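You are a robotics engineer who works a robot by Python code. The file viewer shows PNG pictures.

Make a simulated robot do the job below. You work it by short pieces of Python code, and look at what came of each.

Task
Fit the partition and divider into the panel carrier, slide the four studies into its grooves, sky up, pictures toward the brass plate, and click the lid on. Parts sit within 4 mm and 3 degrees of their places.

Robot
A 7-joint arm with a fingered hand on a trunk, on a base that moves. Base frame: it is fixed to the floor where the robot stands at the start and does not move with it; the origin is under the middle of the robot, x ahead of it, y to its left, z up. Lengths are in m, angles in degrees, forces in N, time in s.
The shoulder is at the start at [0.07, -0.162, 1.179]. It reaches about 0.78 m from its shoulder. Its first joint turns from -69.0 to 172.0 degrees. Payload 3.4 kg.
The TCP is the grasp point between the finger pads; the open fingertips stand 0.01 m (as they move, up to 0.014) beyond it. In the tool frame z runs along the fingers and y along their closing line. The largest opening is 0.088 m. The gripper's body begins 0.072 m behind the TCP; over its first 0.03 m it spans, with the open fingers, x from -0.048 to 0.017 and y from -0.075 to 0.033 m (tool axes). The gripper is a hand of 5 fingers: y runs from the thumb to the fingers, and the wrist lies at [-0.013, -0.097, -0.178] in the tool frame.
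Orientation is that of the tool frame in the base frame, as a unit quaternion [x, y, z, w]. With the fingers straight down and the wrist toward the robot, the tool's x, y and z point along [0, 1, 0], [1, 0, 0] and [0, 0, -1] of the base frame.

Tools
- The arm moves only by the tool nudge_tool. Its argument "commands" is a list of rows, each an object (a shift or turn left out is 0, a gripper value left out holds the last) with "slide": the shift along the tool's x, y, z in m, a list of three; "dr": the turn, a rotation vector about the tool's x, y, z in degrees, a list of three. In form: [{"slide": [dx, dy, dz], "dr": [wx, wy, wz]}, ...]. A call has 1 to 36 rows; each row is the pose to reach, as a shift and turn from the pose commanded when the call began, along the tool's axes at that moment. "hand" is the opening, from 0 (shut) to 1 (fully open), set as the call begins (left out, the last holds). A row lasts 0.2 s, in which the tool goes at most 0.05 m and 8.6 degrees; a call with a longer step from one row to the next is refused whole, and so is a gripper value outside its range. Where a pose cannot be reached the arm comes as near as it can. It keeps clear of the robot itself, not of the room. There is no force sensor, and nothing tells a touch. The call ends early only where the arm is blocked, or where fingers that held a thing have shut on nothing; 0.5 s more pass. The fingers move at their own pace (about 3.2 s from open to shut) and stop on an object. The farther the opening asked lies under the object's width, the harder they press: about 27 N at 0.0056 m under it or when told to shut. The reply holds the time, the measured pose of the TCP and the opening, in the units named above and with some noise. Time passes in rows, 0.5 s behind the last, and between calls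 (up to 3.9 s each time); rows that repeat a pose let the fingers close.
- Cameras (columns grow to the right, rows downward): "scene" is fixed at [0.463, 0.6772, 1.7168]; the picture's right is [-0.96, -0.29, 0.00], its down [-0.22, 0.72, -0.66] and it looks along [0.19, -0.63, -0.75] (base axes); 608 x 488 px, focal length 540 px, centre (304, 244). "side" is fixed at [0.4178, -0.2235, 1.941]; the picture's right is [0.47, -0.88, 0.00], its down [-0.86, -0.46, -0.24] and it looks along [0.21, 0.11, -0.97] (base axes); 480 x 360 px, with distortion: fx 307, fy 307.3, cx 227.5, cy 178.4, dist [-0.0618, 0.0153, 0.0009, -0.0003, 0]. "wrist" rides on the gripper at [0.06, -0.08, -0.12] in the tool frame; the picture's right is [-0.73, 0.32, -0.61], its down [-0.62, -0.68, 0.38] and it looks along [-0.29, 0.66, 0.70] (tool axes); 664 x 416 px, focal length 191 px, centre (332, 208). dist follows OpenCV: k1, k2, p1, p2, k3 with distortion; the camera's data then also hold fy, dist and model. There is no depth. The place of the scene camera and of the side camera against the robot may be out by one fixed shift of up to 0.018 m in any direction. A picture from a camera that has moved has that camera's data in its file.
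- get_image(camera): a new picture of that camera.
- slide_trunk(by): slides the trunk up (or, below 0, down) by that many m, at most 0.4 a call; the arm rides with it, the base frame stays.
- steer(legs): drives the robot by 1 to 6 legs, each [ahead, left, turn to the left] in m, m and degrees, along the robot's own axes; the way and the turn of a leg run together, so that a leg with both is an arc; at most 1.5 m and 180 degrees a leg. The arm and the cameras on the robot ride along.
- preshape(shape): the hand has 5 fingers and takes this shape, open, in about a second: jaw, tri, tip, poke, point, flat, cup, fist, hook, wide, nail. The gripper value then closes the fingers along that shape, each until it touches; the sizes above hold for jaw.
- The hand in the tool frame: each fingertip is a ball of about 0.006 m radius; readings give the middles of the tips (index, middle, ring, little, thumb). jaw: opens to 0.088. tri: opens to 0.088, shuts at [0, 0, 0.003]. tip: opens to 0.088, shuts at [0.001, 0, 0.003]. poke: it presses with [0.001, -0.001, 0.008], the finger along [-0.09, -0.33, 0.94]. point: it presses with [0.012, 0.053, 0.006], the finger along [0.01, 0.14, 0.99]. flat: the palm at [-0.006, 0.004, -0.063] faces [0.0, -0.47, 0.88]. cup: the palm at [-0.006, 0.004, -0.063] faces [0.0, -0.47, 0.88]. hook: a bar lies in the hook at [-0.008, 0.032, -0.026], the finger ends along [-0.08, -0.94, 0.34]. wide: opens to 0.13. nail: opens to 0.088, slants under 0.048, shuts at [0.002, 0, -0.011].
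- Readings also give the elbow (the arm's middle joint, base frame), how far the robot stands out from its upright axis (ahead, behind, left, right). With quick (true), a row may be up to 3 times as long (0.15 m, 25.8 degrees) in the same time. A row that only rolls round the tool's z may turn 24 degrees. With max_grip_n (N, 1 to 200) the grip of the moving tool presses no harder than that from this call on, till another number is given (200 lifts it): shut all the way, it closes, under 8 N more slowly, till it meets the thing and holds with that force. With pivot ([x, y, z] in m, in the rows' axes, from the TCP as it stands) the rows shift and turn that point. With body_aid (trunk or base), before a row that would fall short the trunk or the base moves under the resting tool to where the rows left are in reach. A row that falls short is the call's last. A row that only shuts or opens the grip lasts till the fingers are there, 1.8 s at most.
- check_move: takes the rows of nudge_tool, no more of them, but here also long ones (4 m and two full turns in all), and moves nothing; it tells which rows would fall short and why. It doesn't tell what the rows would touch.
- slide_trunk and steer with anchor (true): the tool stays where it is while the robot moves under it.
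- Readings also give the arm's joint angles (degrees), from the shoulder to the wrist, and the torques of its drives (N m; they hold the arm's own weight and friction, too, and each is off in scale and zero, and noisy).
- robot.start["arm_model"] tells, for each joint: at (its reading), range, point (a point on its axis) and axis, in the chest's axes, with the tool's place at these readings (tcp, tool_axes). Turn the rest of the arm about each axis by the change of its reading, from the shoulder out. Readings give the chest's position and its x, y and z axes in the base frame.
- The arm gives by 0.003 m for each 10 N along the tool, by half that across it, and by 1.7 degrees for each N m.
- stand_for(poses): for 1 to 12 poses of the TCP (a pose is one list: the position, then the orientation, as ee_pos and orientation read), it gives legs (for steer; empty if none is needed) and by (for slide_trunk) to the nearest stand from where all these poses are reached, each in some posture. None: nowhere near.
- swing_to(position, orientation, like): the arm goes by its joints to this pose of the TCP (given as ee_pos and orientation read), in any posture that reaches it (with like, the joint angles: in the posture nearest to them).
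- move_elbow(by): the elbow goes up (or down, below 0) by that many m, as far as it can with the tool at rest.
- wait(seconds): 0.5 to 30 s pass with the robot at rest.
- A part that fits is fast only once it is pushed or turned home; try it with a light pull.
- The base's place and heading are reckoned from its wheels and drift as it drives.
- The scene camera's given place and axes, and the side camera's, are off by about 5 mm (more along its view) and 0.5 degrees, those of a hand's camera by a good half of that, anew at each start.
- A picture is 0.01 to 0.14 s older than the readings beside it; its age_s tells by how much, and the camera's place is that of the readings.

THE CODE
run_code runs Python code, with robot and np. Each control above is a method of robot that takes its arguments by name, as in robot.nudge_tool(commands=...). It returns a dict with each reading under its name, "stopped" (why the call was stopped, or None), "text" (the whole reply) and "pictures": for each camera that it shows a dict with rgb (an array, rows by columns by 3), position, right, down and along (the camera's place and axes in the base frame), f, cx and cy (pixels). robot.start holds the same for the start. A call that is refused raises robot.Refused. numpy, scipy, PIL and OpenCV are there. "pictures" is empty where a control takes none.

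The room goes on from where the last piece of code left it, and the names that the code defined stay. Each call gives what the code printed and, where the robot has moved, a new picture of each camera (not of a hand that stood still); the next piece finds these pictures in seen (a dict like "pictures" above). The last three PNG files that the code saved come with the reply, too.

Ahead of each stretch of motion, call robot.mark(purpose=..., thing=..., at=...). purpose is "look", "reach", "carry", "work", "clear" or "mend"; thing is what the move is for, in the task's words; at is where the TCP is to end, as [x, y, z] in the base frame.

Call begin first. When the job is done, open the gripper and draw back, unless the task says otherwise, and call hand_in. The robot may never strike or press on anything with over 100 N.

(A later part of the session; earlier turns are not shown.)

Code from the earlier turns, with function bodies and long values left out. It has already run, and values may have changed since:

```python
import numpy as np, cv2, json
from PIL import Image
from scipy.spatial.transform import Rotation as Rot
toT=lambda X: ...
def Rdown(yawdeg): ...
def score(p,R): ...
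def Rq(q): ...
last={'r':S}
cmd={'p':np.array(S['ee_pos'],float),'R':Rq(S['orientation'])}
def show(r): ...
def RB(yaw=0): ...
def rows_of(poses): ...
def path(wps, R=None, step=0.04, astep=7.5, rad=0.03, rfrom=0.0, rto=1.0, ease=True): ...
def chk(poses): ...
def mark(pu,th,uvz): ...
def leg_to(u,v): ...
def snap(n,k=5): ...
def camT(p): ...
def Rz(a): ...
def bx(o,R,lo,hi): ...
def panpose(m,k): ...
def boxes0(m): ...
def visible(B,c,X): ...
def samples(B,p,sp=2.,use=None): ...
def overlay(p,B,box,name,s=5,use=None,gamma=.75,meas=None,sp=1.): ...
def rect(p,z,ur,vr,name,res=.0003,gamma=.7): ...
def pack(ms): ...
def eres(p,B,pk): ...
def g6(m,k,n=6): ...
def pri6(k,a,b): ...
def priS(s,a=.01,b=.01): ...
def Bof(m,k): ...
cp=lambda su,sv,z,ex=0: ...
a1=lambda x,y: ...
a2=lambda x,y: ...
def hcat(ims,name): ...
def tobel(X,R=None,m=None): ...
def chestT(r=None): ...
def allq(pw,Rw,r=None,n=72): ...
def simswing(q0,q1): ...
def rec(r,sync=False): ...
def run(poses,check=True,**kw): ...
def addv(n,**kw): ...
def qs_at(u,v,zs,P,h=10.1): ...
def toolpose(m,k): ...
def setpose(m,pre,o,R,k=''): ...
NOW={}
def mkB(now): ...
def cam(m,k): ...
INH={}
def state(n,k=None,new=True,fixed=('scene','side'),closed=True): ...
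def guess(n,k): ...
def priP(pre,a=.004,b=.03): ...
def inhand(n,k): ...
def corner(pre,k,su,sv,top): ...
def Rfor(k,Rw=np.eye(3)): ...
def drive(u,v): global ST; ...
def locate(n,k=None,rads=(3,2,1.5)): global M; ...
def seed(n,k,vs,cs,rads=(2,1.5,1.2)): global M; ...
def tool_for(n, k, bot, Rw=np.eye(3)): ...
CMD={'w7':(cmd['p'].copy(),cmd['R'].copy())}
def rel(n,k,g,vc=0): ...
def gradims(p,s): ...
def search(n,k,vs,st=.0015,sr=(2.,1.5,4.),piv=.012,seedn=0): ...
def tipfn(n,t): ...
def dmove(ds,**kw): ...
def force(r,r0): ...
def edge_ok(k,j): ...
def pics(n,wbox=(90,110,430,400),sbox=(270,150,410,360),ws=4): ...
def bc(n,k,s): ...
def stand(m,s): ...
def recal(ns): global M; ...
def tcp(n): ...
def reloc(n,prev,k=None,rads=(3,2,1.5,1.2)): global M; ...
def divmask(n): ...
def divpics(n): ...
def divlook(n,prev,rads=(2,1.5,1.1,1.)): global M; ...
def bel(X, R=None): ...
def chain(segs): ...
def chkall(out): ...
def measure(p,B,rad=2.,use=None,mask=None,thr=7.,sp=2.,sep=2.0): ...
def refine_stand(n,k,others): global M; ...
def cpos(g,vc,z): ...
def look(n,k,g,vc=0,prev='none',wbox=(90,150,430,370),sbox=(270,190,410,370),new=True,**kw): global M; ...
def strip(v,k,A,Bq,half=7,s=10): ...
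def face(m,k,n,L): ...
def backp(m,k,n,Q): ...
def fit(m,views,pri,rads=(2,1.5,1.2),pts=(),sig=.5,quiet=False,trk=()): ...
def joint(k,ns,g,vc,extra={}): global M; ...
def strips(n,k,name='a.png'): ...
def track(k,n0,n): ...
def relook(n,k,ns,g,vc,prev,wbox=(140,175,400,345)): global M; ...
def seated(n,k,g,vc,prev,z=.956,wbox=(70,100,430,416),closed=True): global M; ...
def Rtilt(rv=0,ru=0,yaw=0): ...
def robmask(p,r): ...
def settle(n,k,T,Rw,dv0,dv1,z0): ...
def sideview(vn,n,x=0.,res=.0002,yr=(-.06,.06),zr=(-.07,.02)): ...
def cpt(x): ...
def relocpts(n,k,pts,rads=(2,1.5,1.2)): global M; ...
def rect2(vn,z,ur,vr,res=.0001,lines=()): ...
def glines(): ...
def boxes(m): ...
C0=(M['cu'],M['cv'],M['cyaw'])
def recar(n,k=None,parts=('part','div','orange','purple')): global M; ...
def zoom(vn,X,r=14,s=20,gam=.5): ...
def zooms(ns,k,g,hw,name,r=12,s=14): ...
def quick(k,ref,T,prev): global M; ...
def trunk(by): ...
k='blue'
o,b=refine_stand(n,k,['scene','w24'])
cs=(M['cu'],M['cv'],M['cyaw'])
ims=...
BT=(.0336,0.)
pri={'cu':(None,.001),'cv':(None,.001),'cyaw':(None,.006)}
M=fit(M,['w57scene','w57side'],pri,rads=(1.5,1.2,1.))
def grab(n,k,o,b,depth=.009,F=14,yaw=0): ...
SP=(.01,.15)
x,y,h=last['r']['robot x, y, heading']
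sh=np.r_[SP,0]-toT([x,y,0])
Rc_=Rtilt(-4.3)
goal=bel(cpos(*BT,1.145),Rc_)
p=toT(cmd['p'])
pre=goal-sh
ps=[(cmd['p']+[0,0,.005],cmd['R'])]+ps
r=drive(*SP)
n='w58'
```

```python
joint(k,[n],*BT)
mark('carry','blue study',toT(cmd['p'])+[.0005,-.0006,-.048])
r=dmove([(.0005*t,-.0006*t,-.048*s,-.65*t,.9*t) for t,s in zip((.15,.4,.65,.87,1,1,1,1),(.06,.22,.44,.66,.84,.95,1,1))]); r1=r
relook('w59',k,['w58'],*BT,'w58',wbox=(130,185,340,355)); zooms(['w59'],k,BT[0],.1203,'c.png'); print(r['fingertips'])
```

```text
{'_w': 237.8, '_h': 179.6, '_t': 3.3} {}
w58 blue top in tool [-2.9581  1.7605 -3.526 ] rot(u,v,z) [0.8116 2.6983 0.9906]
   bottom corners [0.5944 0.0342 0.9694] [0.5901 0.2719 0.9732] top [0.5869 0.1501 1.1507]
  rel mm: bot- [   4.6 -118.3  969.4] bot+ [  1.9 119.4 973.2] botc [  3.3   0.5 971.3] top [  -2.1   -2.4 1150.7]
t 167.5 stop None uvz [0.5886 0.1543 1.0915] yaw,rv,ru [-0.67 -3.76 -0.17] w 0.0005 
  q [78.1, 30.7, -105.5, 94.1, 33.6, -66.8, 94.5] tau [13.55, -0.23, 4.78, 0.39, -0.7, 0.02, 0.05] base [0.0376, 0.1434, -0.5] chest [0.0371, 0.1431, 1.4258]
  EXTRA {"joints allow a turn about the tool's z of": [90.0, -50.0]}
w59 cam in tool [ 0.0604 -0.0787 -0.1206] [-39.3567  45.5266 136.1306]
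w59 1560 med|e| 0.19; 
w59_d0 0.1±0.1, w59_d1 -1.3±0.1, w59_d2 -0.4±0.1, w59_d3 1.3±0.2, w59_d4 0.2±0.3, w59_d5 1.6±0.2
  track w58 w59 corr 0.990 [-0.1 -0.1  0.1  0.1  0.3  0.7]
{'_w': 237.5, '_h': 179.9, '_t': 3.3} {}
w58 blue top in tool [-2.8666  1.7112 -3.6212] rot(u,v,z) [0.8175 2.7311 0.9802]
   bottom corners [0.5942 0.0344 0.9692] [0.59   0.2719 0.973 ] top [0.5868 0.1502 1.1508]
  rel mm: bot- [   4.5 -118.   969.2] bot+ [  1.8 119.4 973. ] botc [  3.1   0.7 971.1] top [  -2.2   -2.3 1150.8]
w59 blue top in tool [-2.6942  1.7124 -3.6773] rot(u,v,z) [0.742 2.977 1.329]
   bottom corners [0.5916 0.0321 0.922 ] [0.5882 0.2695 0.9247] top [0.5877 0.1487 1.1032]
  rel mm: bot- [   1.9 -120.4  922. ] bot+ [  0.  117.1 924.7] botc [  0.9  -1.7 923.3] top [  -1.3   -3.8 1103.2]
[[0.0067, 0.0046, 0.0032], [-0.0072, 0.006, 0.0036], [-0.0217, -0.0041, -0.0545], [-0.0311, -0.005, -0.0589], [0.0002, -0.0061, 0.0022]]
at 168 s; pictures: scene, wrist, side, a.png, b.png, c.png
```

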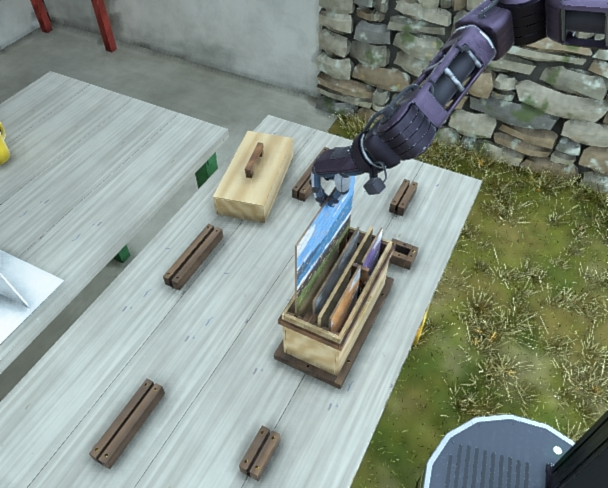

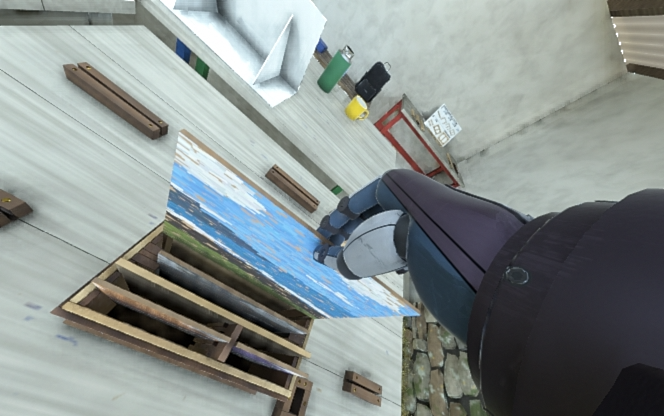

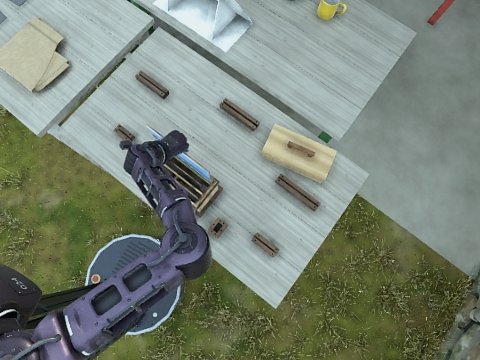

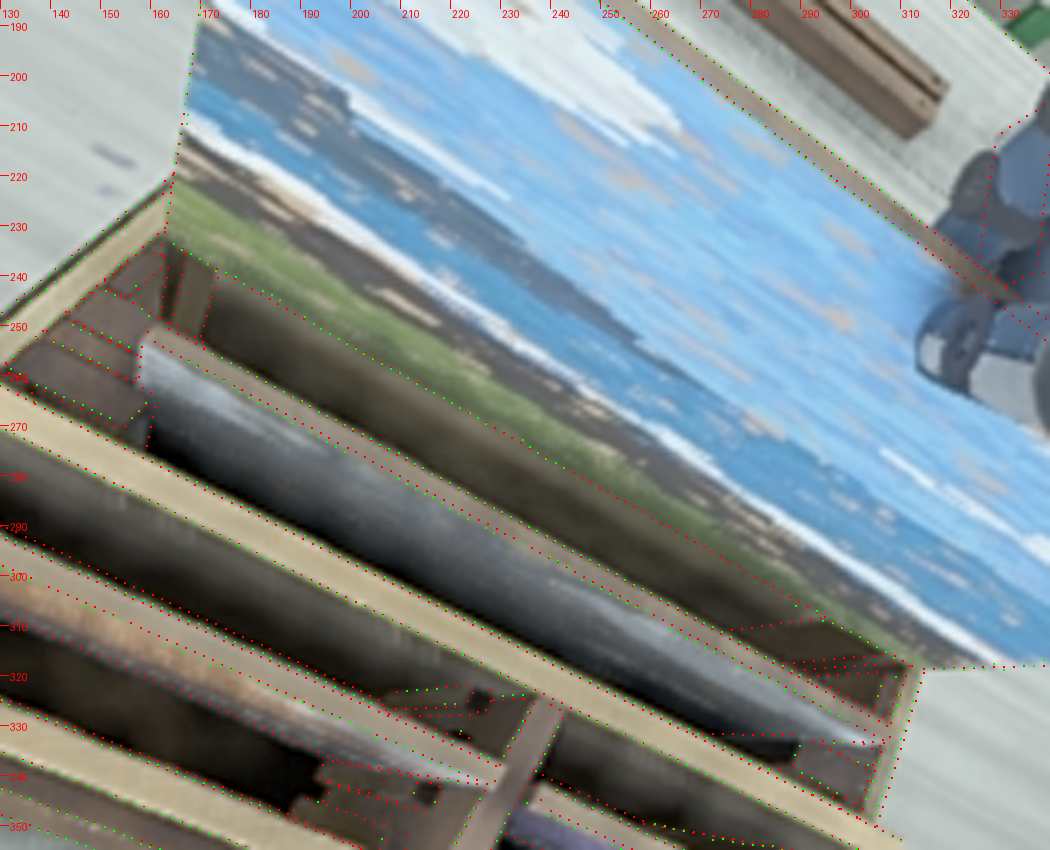

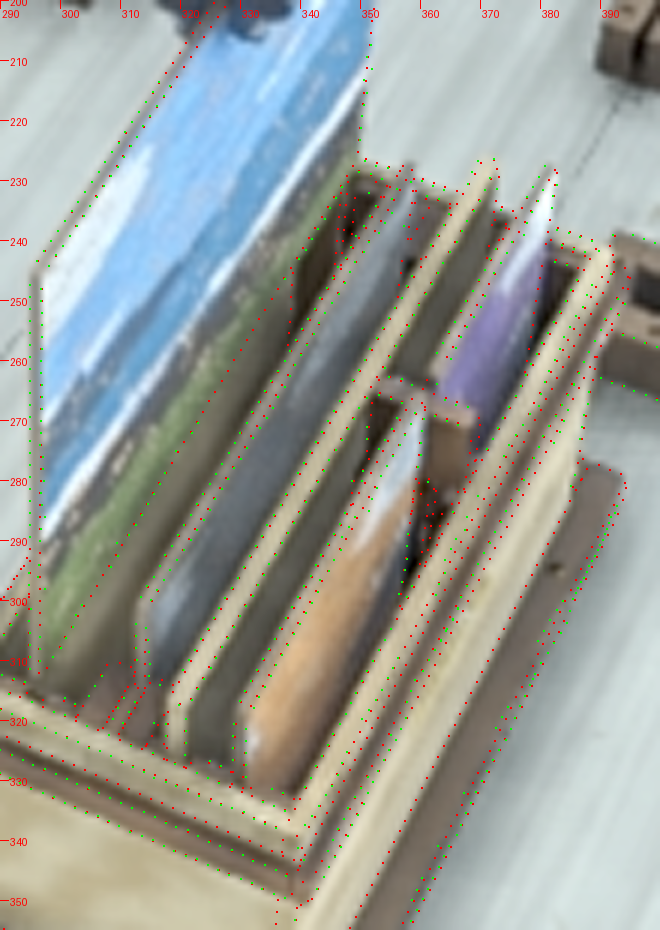

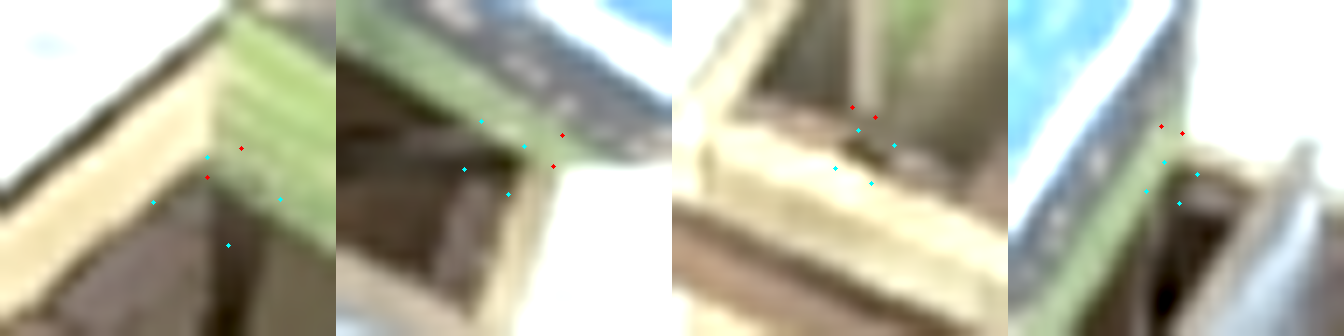

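```python
mark('carry','blue study',toT(cmd['p'])+[-.0009,.0017,-.003])
r=dmove([(-.0009*t,.0017*t,-.003*t,-.45*t) for t in(.2,.5,.8,1,1)]); r1=r
relook('w60',k,['w58'],*BT,'w59',wbox=(130,185,340,355)); zooms(['w59','w60'],k,BT[0],.1203,'c.png'); print(r['fingertips'])
```

```text
t 168.9 stop None uvz [0.5867 0.1578 1.0893] yaw,rv,ru [-1.24 -3.67 -0.12] w 0.0005 
  q [77.7, 30.2, -105.3, 93.8, 33.3, -67.3, 95.2] tau [13.39, -0.11, 5.11, 0.38, -0.64, -0.05, 0.05] base [0.0376, 0.1434, -0.5] chest [0.0371, 0.1432, 1.4258]
  EXTRA {"joints allow a turn about the tool's z of": [80.0, -50.0]}
w60 cam in tool [ 0.0592 -0.0776 -0.1211] [-39.2383  45.6297 136.0942]
w60 1561 med|e| 0.18; 
w60_d0 -0.6±0.1, w60_d1 -1.2±0.1, w60_d2 -1.5±0.1, w60_d3 -0.2±0.2, w60_d4 0.5±0.3, w60_d5 1.6±0.2
  track w58 w60 corr 0.991 [-0.2 -0.2  0.2  0.7  0.5  0.1]
{'_w': 237.5, '_h': 180.0, '_t': 3.3} {}
w58 blue top in tool [-2.715   1.7825 -3.5102] rot(u,v,z) [0.7612 2.7301 0.936 ]
   bottom corners [0.5942 0.0344 0.9691] [0.5901 0.2718 0.9726] top [0.5869 0.1503 1.1507]
  rel mm: bot- [   4.4 -118.1  969.1] bot+ [  2.  119.4 972.6] botc [  3.2   0.6 970.8] top [  -2.1   -2.1 1150.7]
w60 blue top in tool [-2.6574  1.8098 -3.5512] rot(u,v,z) [0.984  3.3521 1.2893]
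   bottom corners [0.5879 0.0355 0.9182] [0.5866 0.273  0.9223] top [0.5863 0.1512 1.1002]
  rel mm: bot- [  -1.9 -116.9  918.2] bot+ [ -1.5 120.6 922.3] botc [ -1.7   1.8 920.3] top [  -2.7   -1.3 1100.2]
[[0.0067, 0.0046, 0.0032], [-0.0072, 0.006, 0.0036], [-0.0217, -0.0041, -0.0545], [-0.0311, -0.005, -0.0589], [0.0002, -0.0061, 0.0022]]
at 169 s; pictures: scene, wrist, side, a.png, b.png, c.png
```

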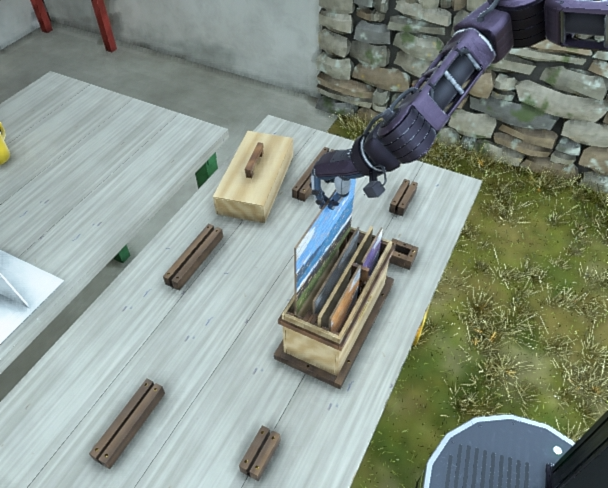

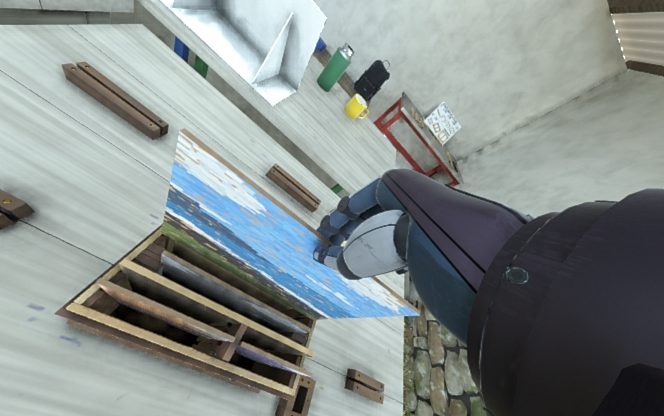

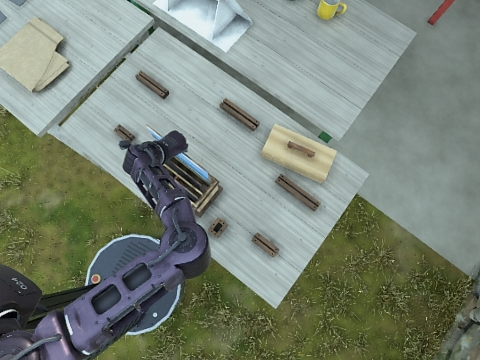

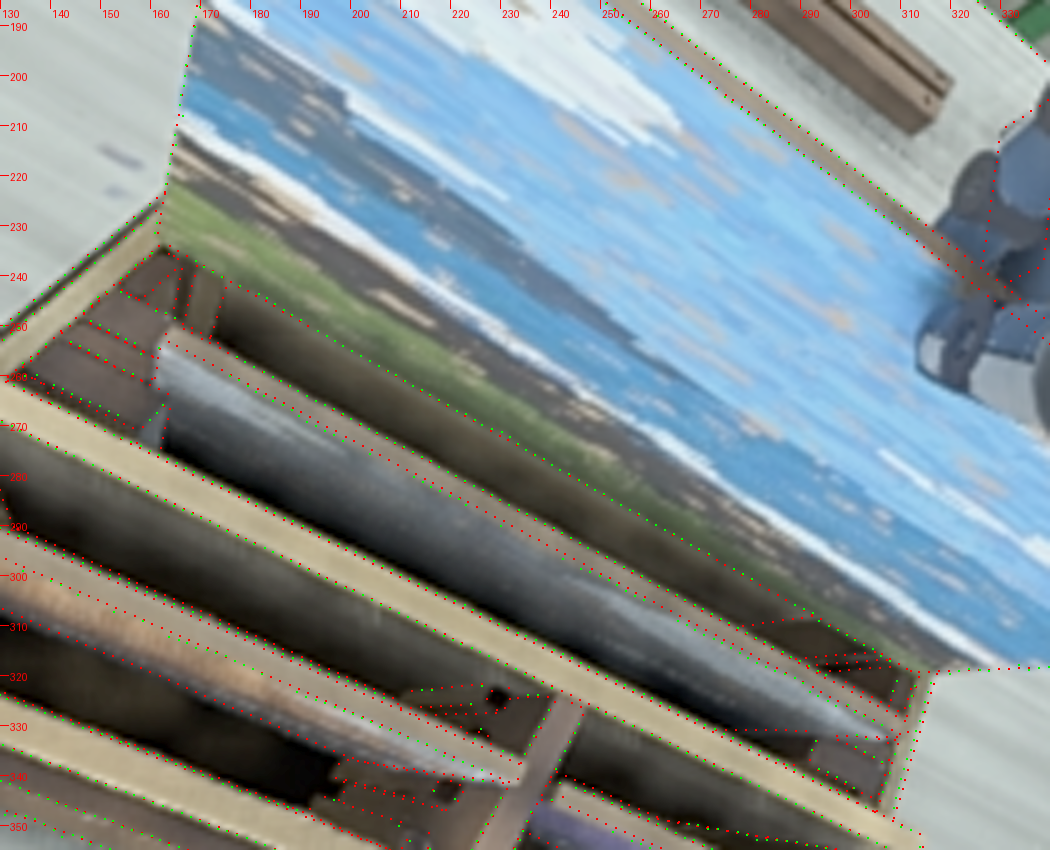

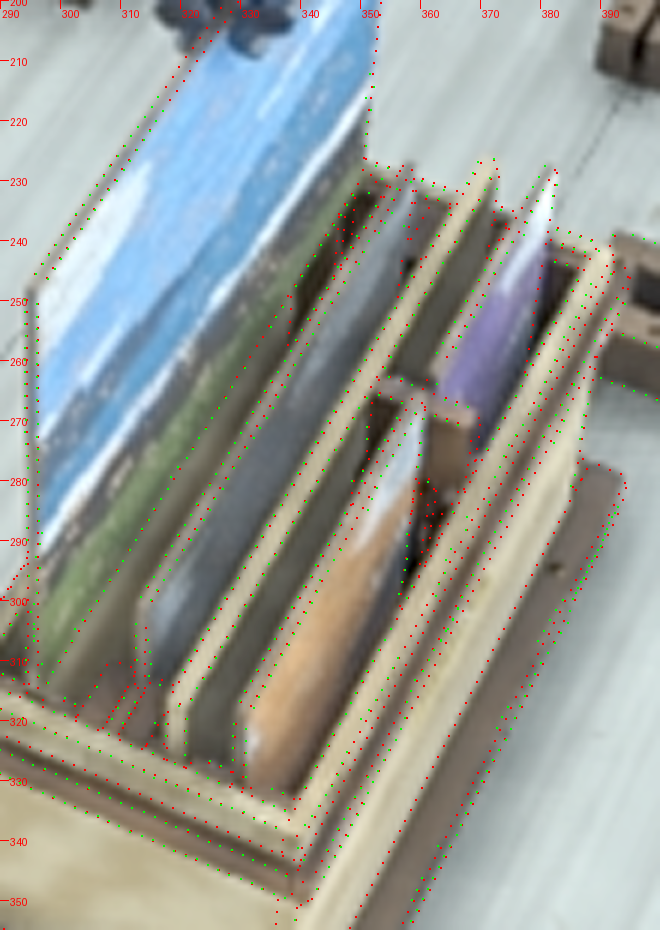

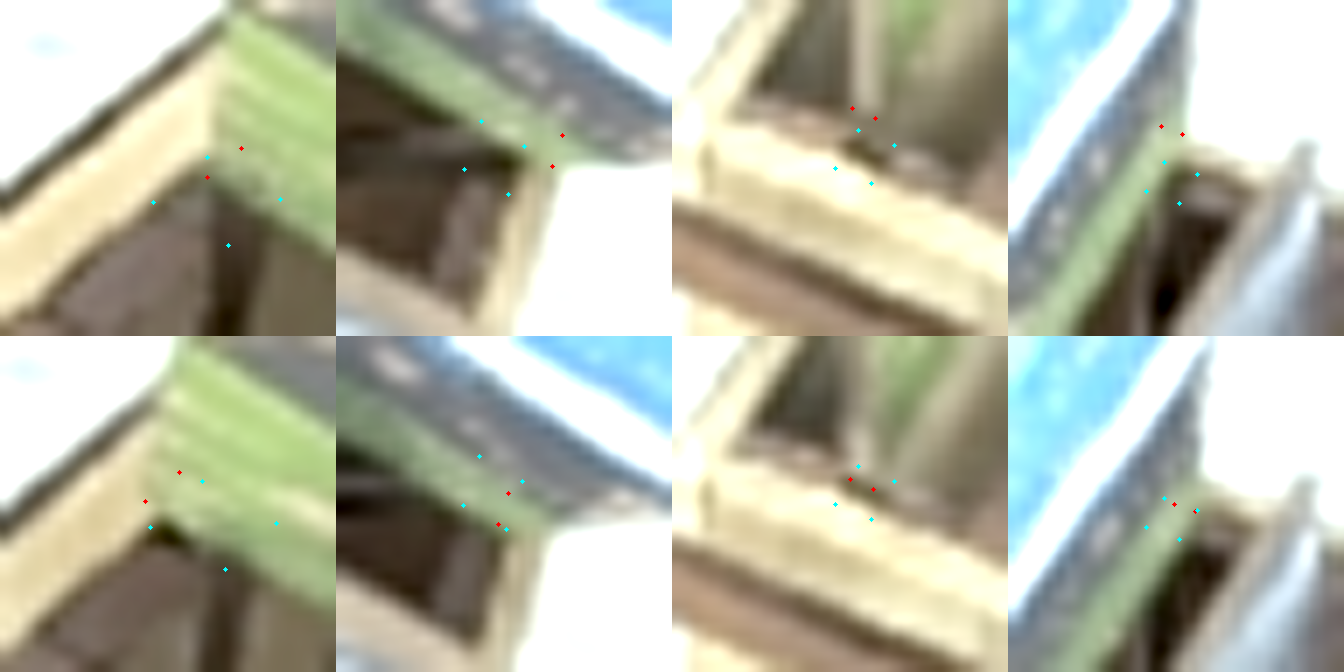

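```python
mark('carry','blue study',toT(cmd['p'])+[.0012,-.0014,-.001])
r=dmove([(.0012*t,-.0014*t,-.001*t) for t in(.25,.6,.9,1,1)]); r1=r
relook('w61',k,['w58'],*BT,'w60',wbox=(130,185,340,355)); zooms(['w60','w61'],k,BT[0],.1203,'c.png'); print(r['fingertips'])
```

```text
t 170.3 stop None uvz [0.5887 0.1576 1.0895] yaw,rv,ru [-1.24 -3.67 -0.12] w 0.0005 
  q [77.6, 30.3, -105.2, 93.3, 33.4, -66.8, 94.8] tau [13.1, -0.1, 5.02, 0.66, -0.63, -0.03, 0.03] base [0.0376, 0.1434, -0.5] chest [0.0371, 0.1433, 1.4258]
  EXTRA {"joints allow a turn about the tool's z of": [80.0, -50.0]}
w61 cam in tool [ 0.0584 -0.0773 -0.1192] [-39.1725  45.5046 136.1137]
w61 1570 med|e| 0.18; 
w61_d0 -0.8±0.1, w61_d1 -1.6±0.1, w61_d2 -0.4±0.1, w61_d3 -0.5±0.2, w61_d4 -1.7±0.3, w61_d5 1.8±0.2
  track w58 w61 corr 0.991 [-0.2 -0.2  0.2  0.4  0.3  0.2]
{'_w': 237.5, '_h': 180.1, '_t': 3.3} {}
w58 blue top in tool [-2.7891  1.719  -3.5789] rot(u,v,z) [0.7957 2.6931 0.951 ]
   bottom corners [0.5943 0.0344 0.9689] [0.5902 0.2719 0.9726] top [0.5868 0.1502 1.1508]
  rel mm: bot- [   4.5 -118.   968.9] bot+ [  2.  119.4 972.6] botc [  3.3   0.7 970.8] top [  -2.2   -2.2 1150.8]
w61 blue top in tool [-2.6913  1.7878 -3.6591] rot(u,v,z) [1.0266 3.6215 1.3246]
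   bottom corners [0.5894 0.0343 0.9176] [0.5879 0.2717 0.9219] top [0.5885 0.1498 1.0999]
  rel mm: bot- [  -0.3 -118.2  917.6] bot+ [ -0.3 119.3 921.9] botc [ -0.3   0.5 919.8] top [  -0.5   -2.7 1099.9]
[[0.0067, 0.0046, 0.0032], [-0.0072, 0.006, 0.0036], [-0.0217, -0.0041, -0.0545], [-0.0311, -0.005, -0.0589], [0.0002, -0.0061, 0.0022]]
at 170 s; pictures: scene, wrist, side, a.png, b.png, c.png
```

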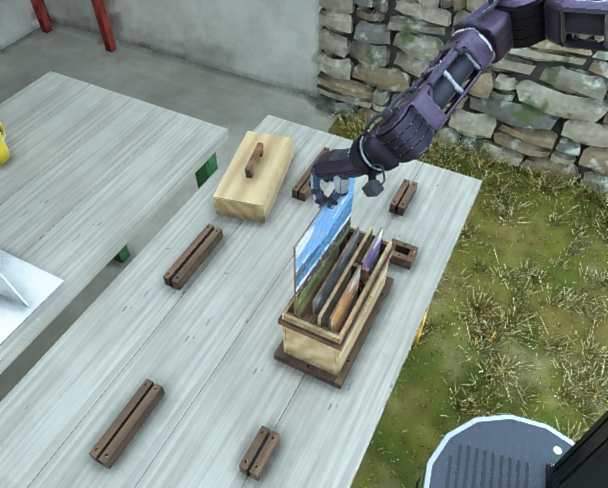

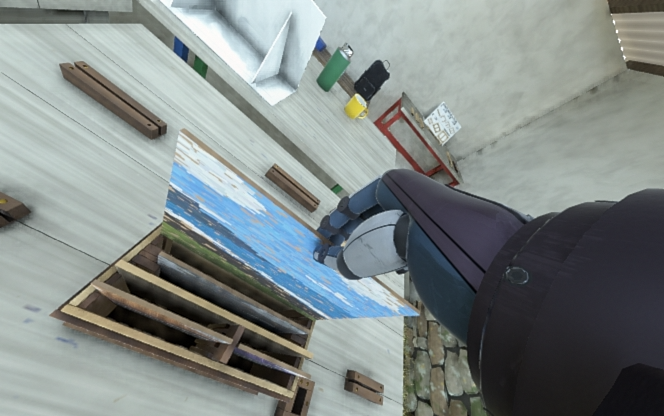

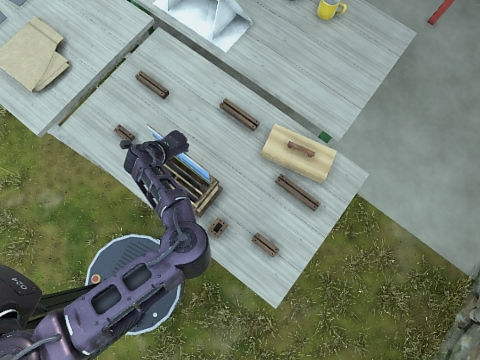

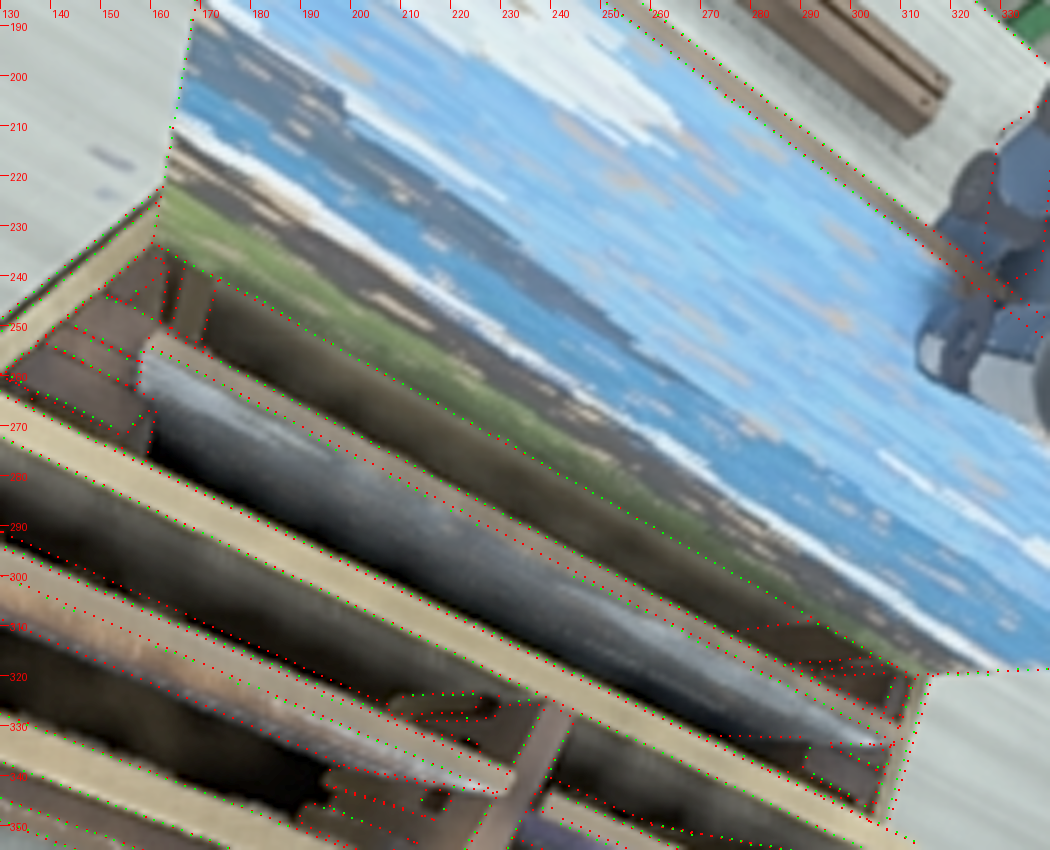

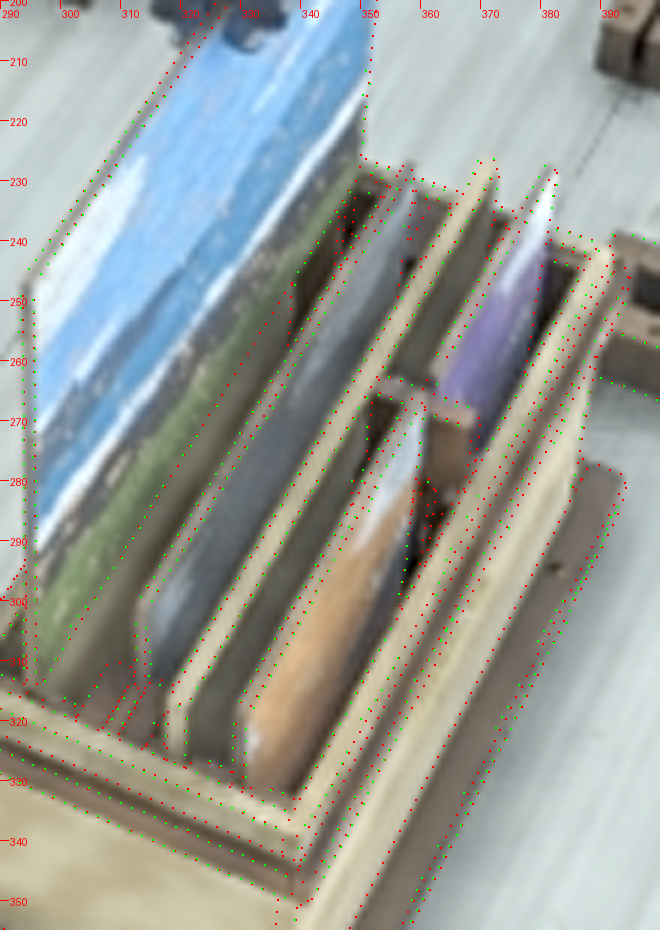

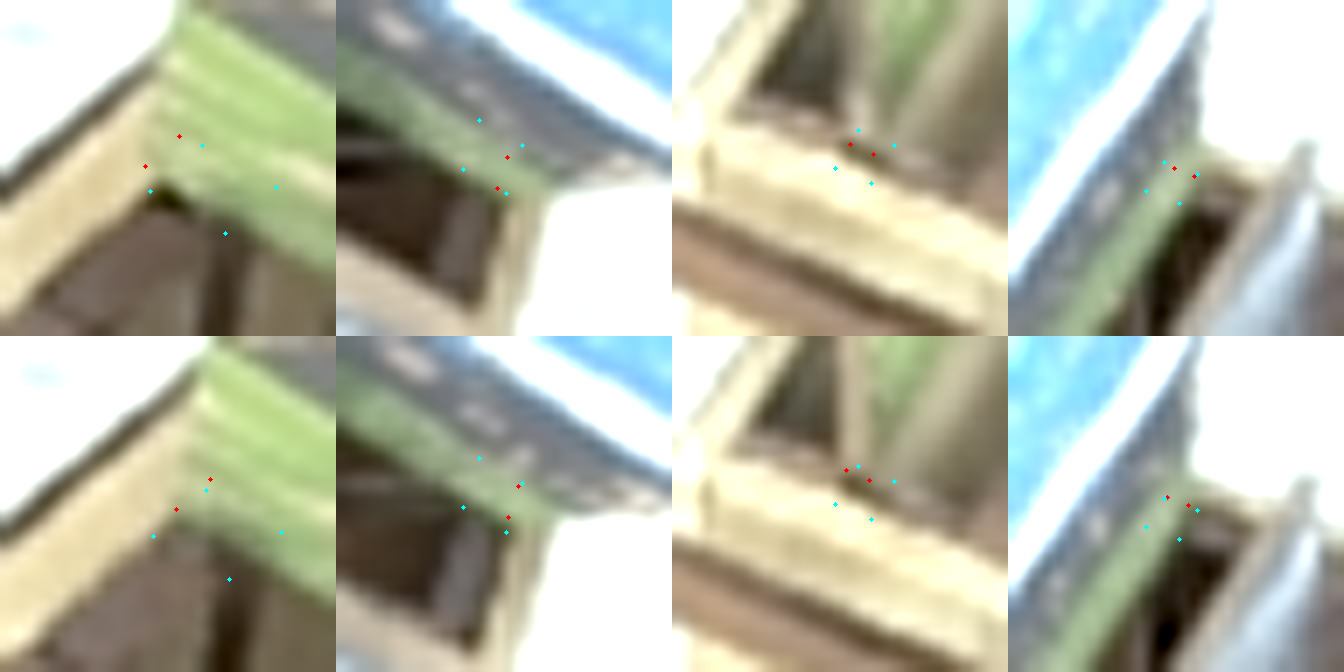

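```python
mark('work','blue study',toT(cmd['p'])+[0,0,-.0125])
r=trunk(-.0125); print(force(r,r1),toT(np.array(r['ee_pos'])-cmd['p']))
relook('w62',k,['w58'],*BT,'w61',wbox=(130,185,340,355)); zooms(['w61','w62'],k,BT[0],.1203,'c.png'); print(r['fingertips'])
```

```text
t 171.2 stop None uvz [0.5888 0.1568 1.0765] yaw,rv,ru [-1.24 -3.67 -0.12] w 0.0 
  q [78.2, 30.2, -106.0, 93.6, 33.6, -66.7, 95.4] tau [13.44, -0.1, 4.87, 0.27, -0.67, 0.05, 0.02] base [0.0376, 0.1434, -0.5] chest [0.0363, 0.143, 1.4127]
[ 1.1  0.4 -0.7] [ 0.0006 -0.0001  0.0002]
w62 cam in tool [ 0.0592 -0.0803 -0.1204] [-39.2575  45.6933 136.0864]
w62 1627 med|e| 0.19; 
w62_d0 1.6±0.1, w62_d1 -1.6±0.1, w62_d2 -1.1±0.1, w62_d3 -0.4±0.2, w62_d4 1.0±0.3, w62_d5 1.6±0.2
  track w58 w62 corr 0.984 [-0.3 -0.1 -0.2  1.  -1.1 -0.1]
{'_w': 237.3, '_h': 179.9, '_t': 3.3} {}
w58 blue top in tool [-2.6194  1.7093 -3.6788] rot(u,v,z) [0.6884 2.7243 0.9318]
   bottom corners [0.5941 0.0344 0.9695] [0.5901 0.2716 0.9728] top [0.5868 0.1504 1.1509]
  rel mm: bot- [   4.4 -118.1  969.5] bot+ [  1.9 119.2 972.8] botc [  3.1   0.5 971.1] top [  -2.2   -2.  1150.9]
w62 blue top in tool [-2.542   1.6195 -3.3798] rot(u,v,z) [1.3284 3.2305 1.13  ]
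   bottom corners [0.5895 0.0354 0.9044] [0.5888 0.2727 0.9099] top [0.5878 0.1499 1.087 ]
  rel mm: bot- [  -0.3 -117.   904.4] bot+ [  0.7 120.2 909.9] botc [  0.2   1.6 907.2] top [  -1.2   -2.6 1087. ]
[[0.0067, 0.0046, 0.0032], [-0.0072, 0.006, 0.0036], [-0.0217, -0.0041, -0.0545], [-0.0311, -0.005, -0.0589], [0.0003, -0.0054, 0.0016]]
at 171 s; pictures: scene, wrist, side, a.png, b.png, c.png
```

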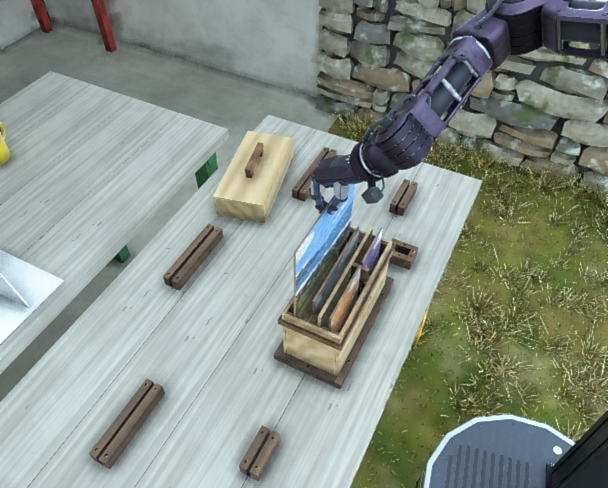

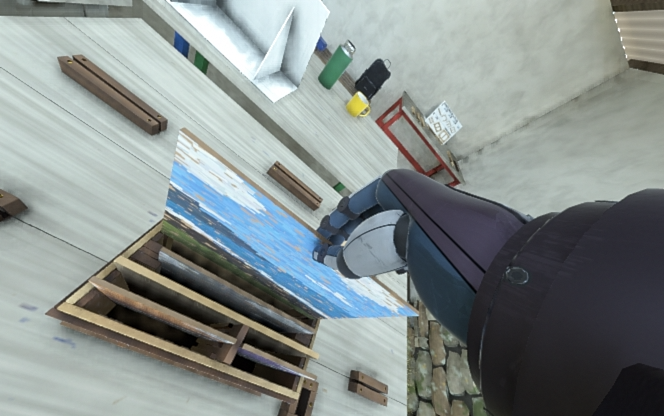

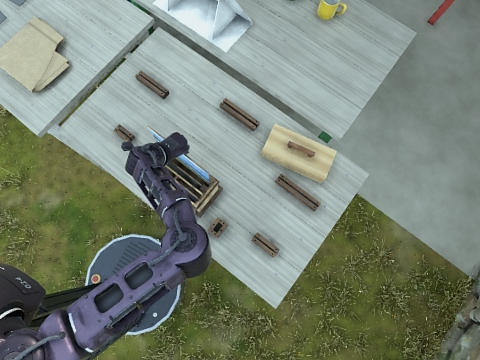

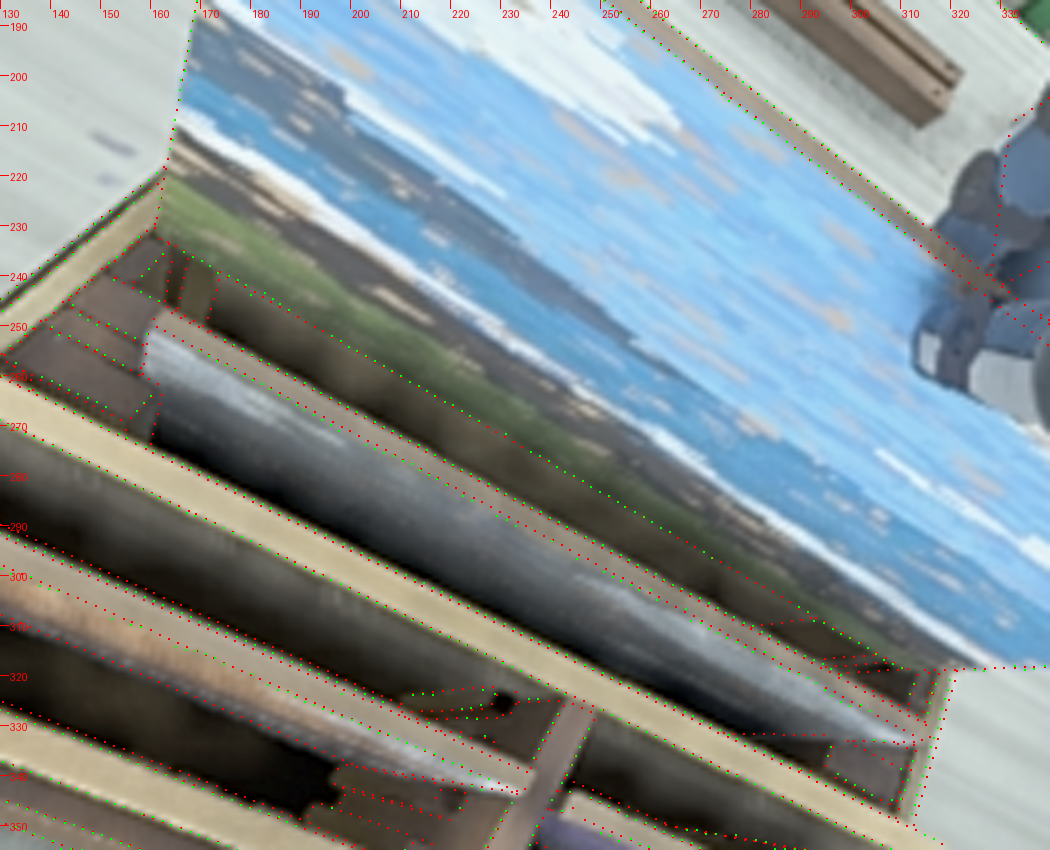

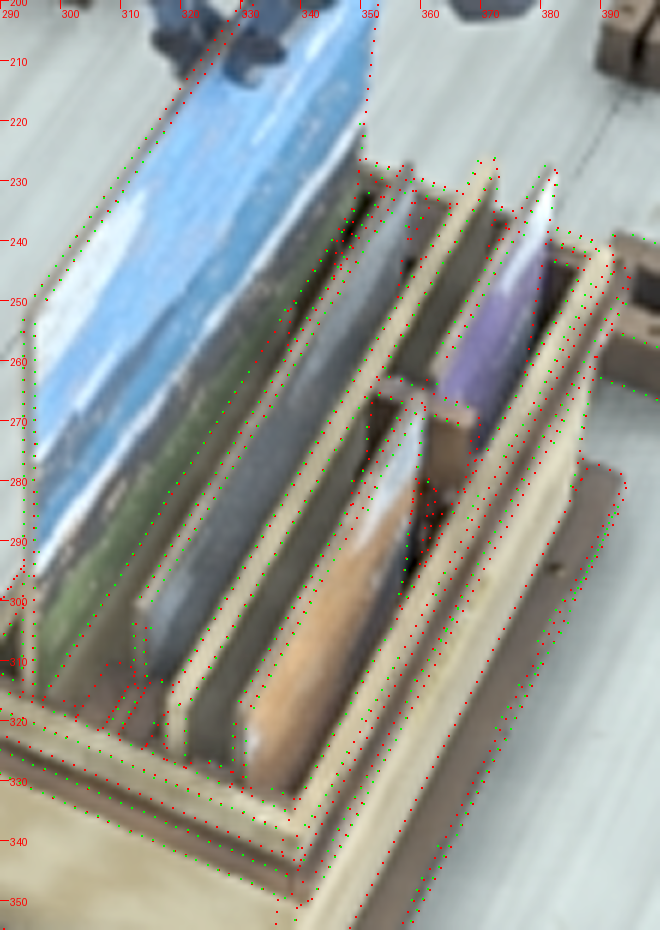

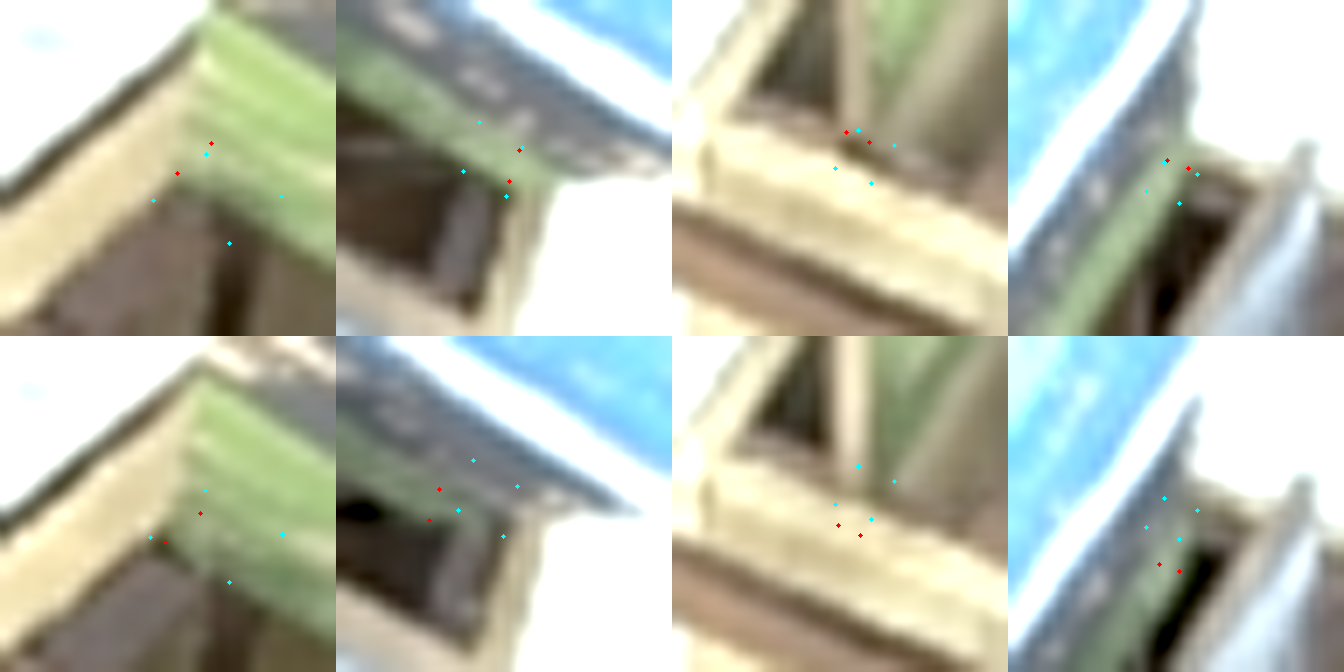

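```python
r1=last['r']
mark('work','blue study',toT(cmd['p'])+[.0012,.0026,-.133])
zs=np.cumsum([.004,.01,.016,.02,.02,.02,.018,.012,.007,.004,.002])
r=dmove([(.0012*min(1,z/.03),.0026*min(1,z/.03),-z) for z in zs])
print(force(r,r1), toT(np.array(r['ee_pos'])-cmd['p']))
seated('w63',k,*BT,'w62',wbox=(20,60,440,416))
```

```text
t 173.8 stop None uvz [0.5887 0.1586 0.9428] yaw,rv,ru [-1.08 -3.67 -0.11] w 0.0 
  q [62.2, 21.0, -107.7, 69.6, 21.5, -52.3, 99.9] tau [13.07, 0.64, 3.85, 0.41, -0.48, -0.07, 0.03] base [0.0376, 0.1434, -0.5] chest [0.0357, 0.1439, 1.4135]
  EXTRA {"joints allow a turn about the tool's z of": [60.0, -90.0]}
[-1.2 -1.1 -0.3] [-0.0006 -0.0008 -0.0005]
w63 cam in tool [ 0.0582 -0.0783 -0.1211] [-39.2676  45.55   136.1158]
w63 1930 med|e| 0.21; 
w63_d0 0.8±0.0, w63_d1 -1.1±0.1, w63_d2 -0.6±0.0, w63_d3 -0.2±0.3, w63_d4 -1.1±0.2, w63_d5 -0.4±0.2
w63 2170 med|e| 0.20; w63scene 1063 med|e| 0.10; w63side 573 med|e| 0.10; 
blue@w63_u 588.9±0.2, blue@w63_v 151.3±0.4, blue@w63_z 954.6±0.2, blue@w63_yaw 1.7±2.4, blue@w63_rv -1.4±3.6, blue@w63_ru 5.1±3.2
w63 blue top in tool [-2.2756  1.7393 -3.3112] rot(u,v,z) [0.31   3.6035 1.0846]
   bottom corners [0.5894 0.0336 0.7741] [0.589  0.2709 0.7753] top [0.5889 0.1513 0.9546]
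  rel mm: bot- [  -0.4 -118.9  774.1] bot+ [  0.8 118.5 775.3] botc [  0.2  -0.2 774.7] top [ -0.1  -1.1 954.6]
at 174 s; pictures: scene, wrist, side, a.png, b.png
```

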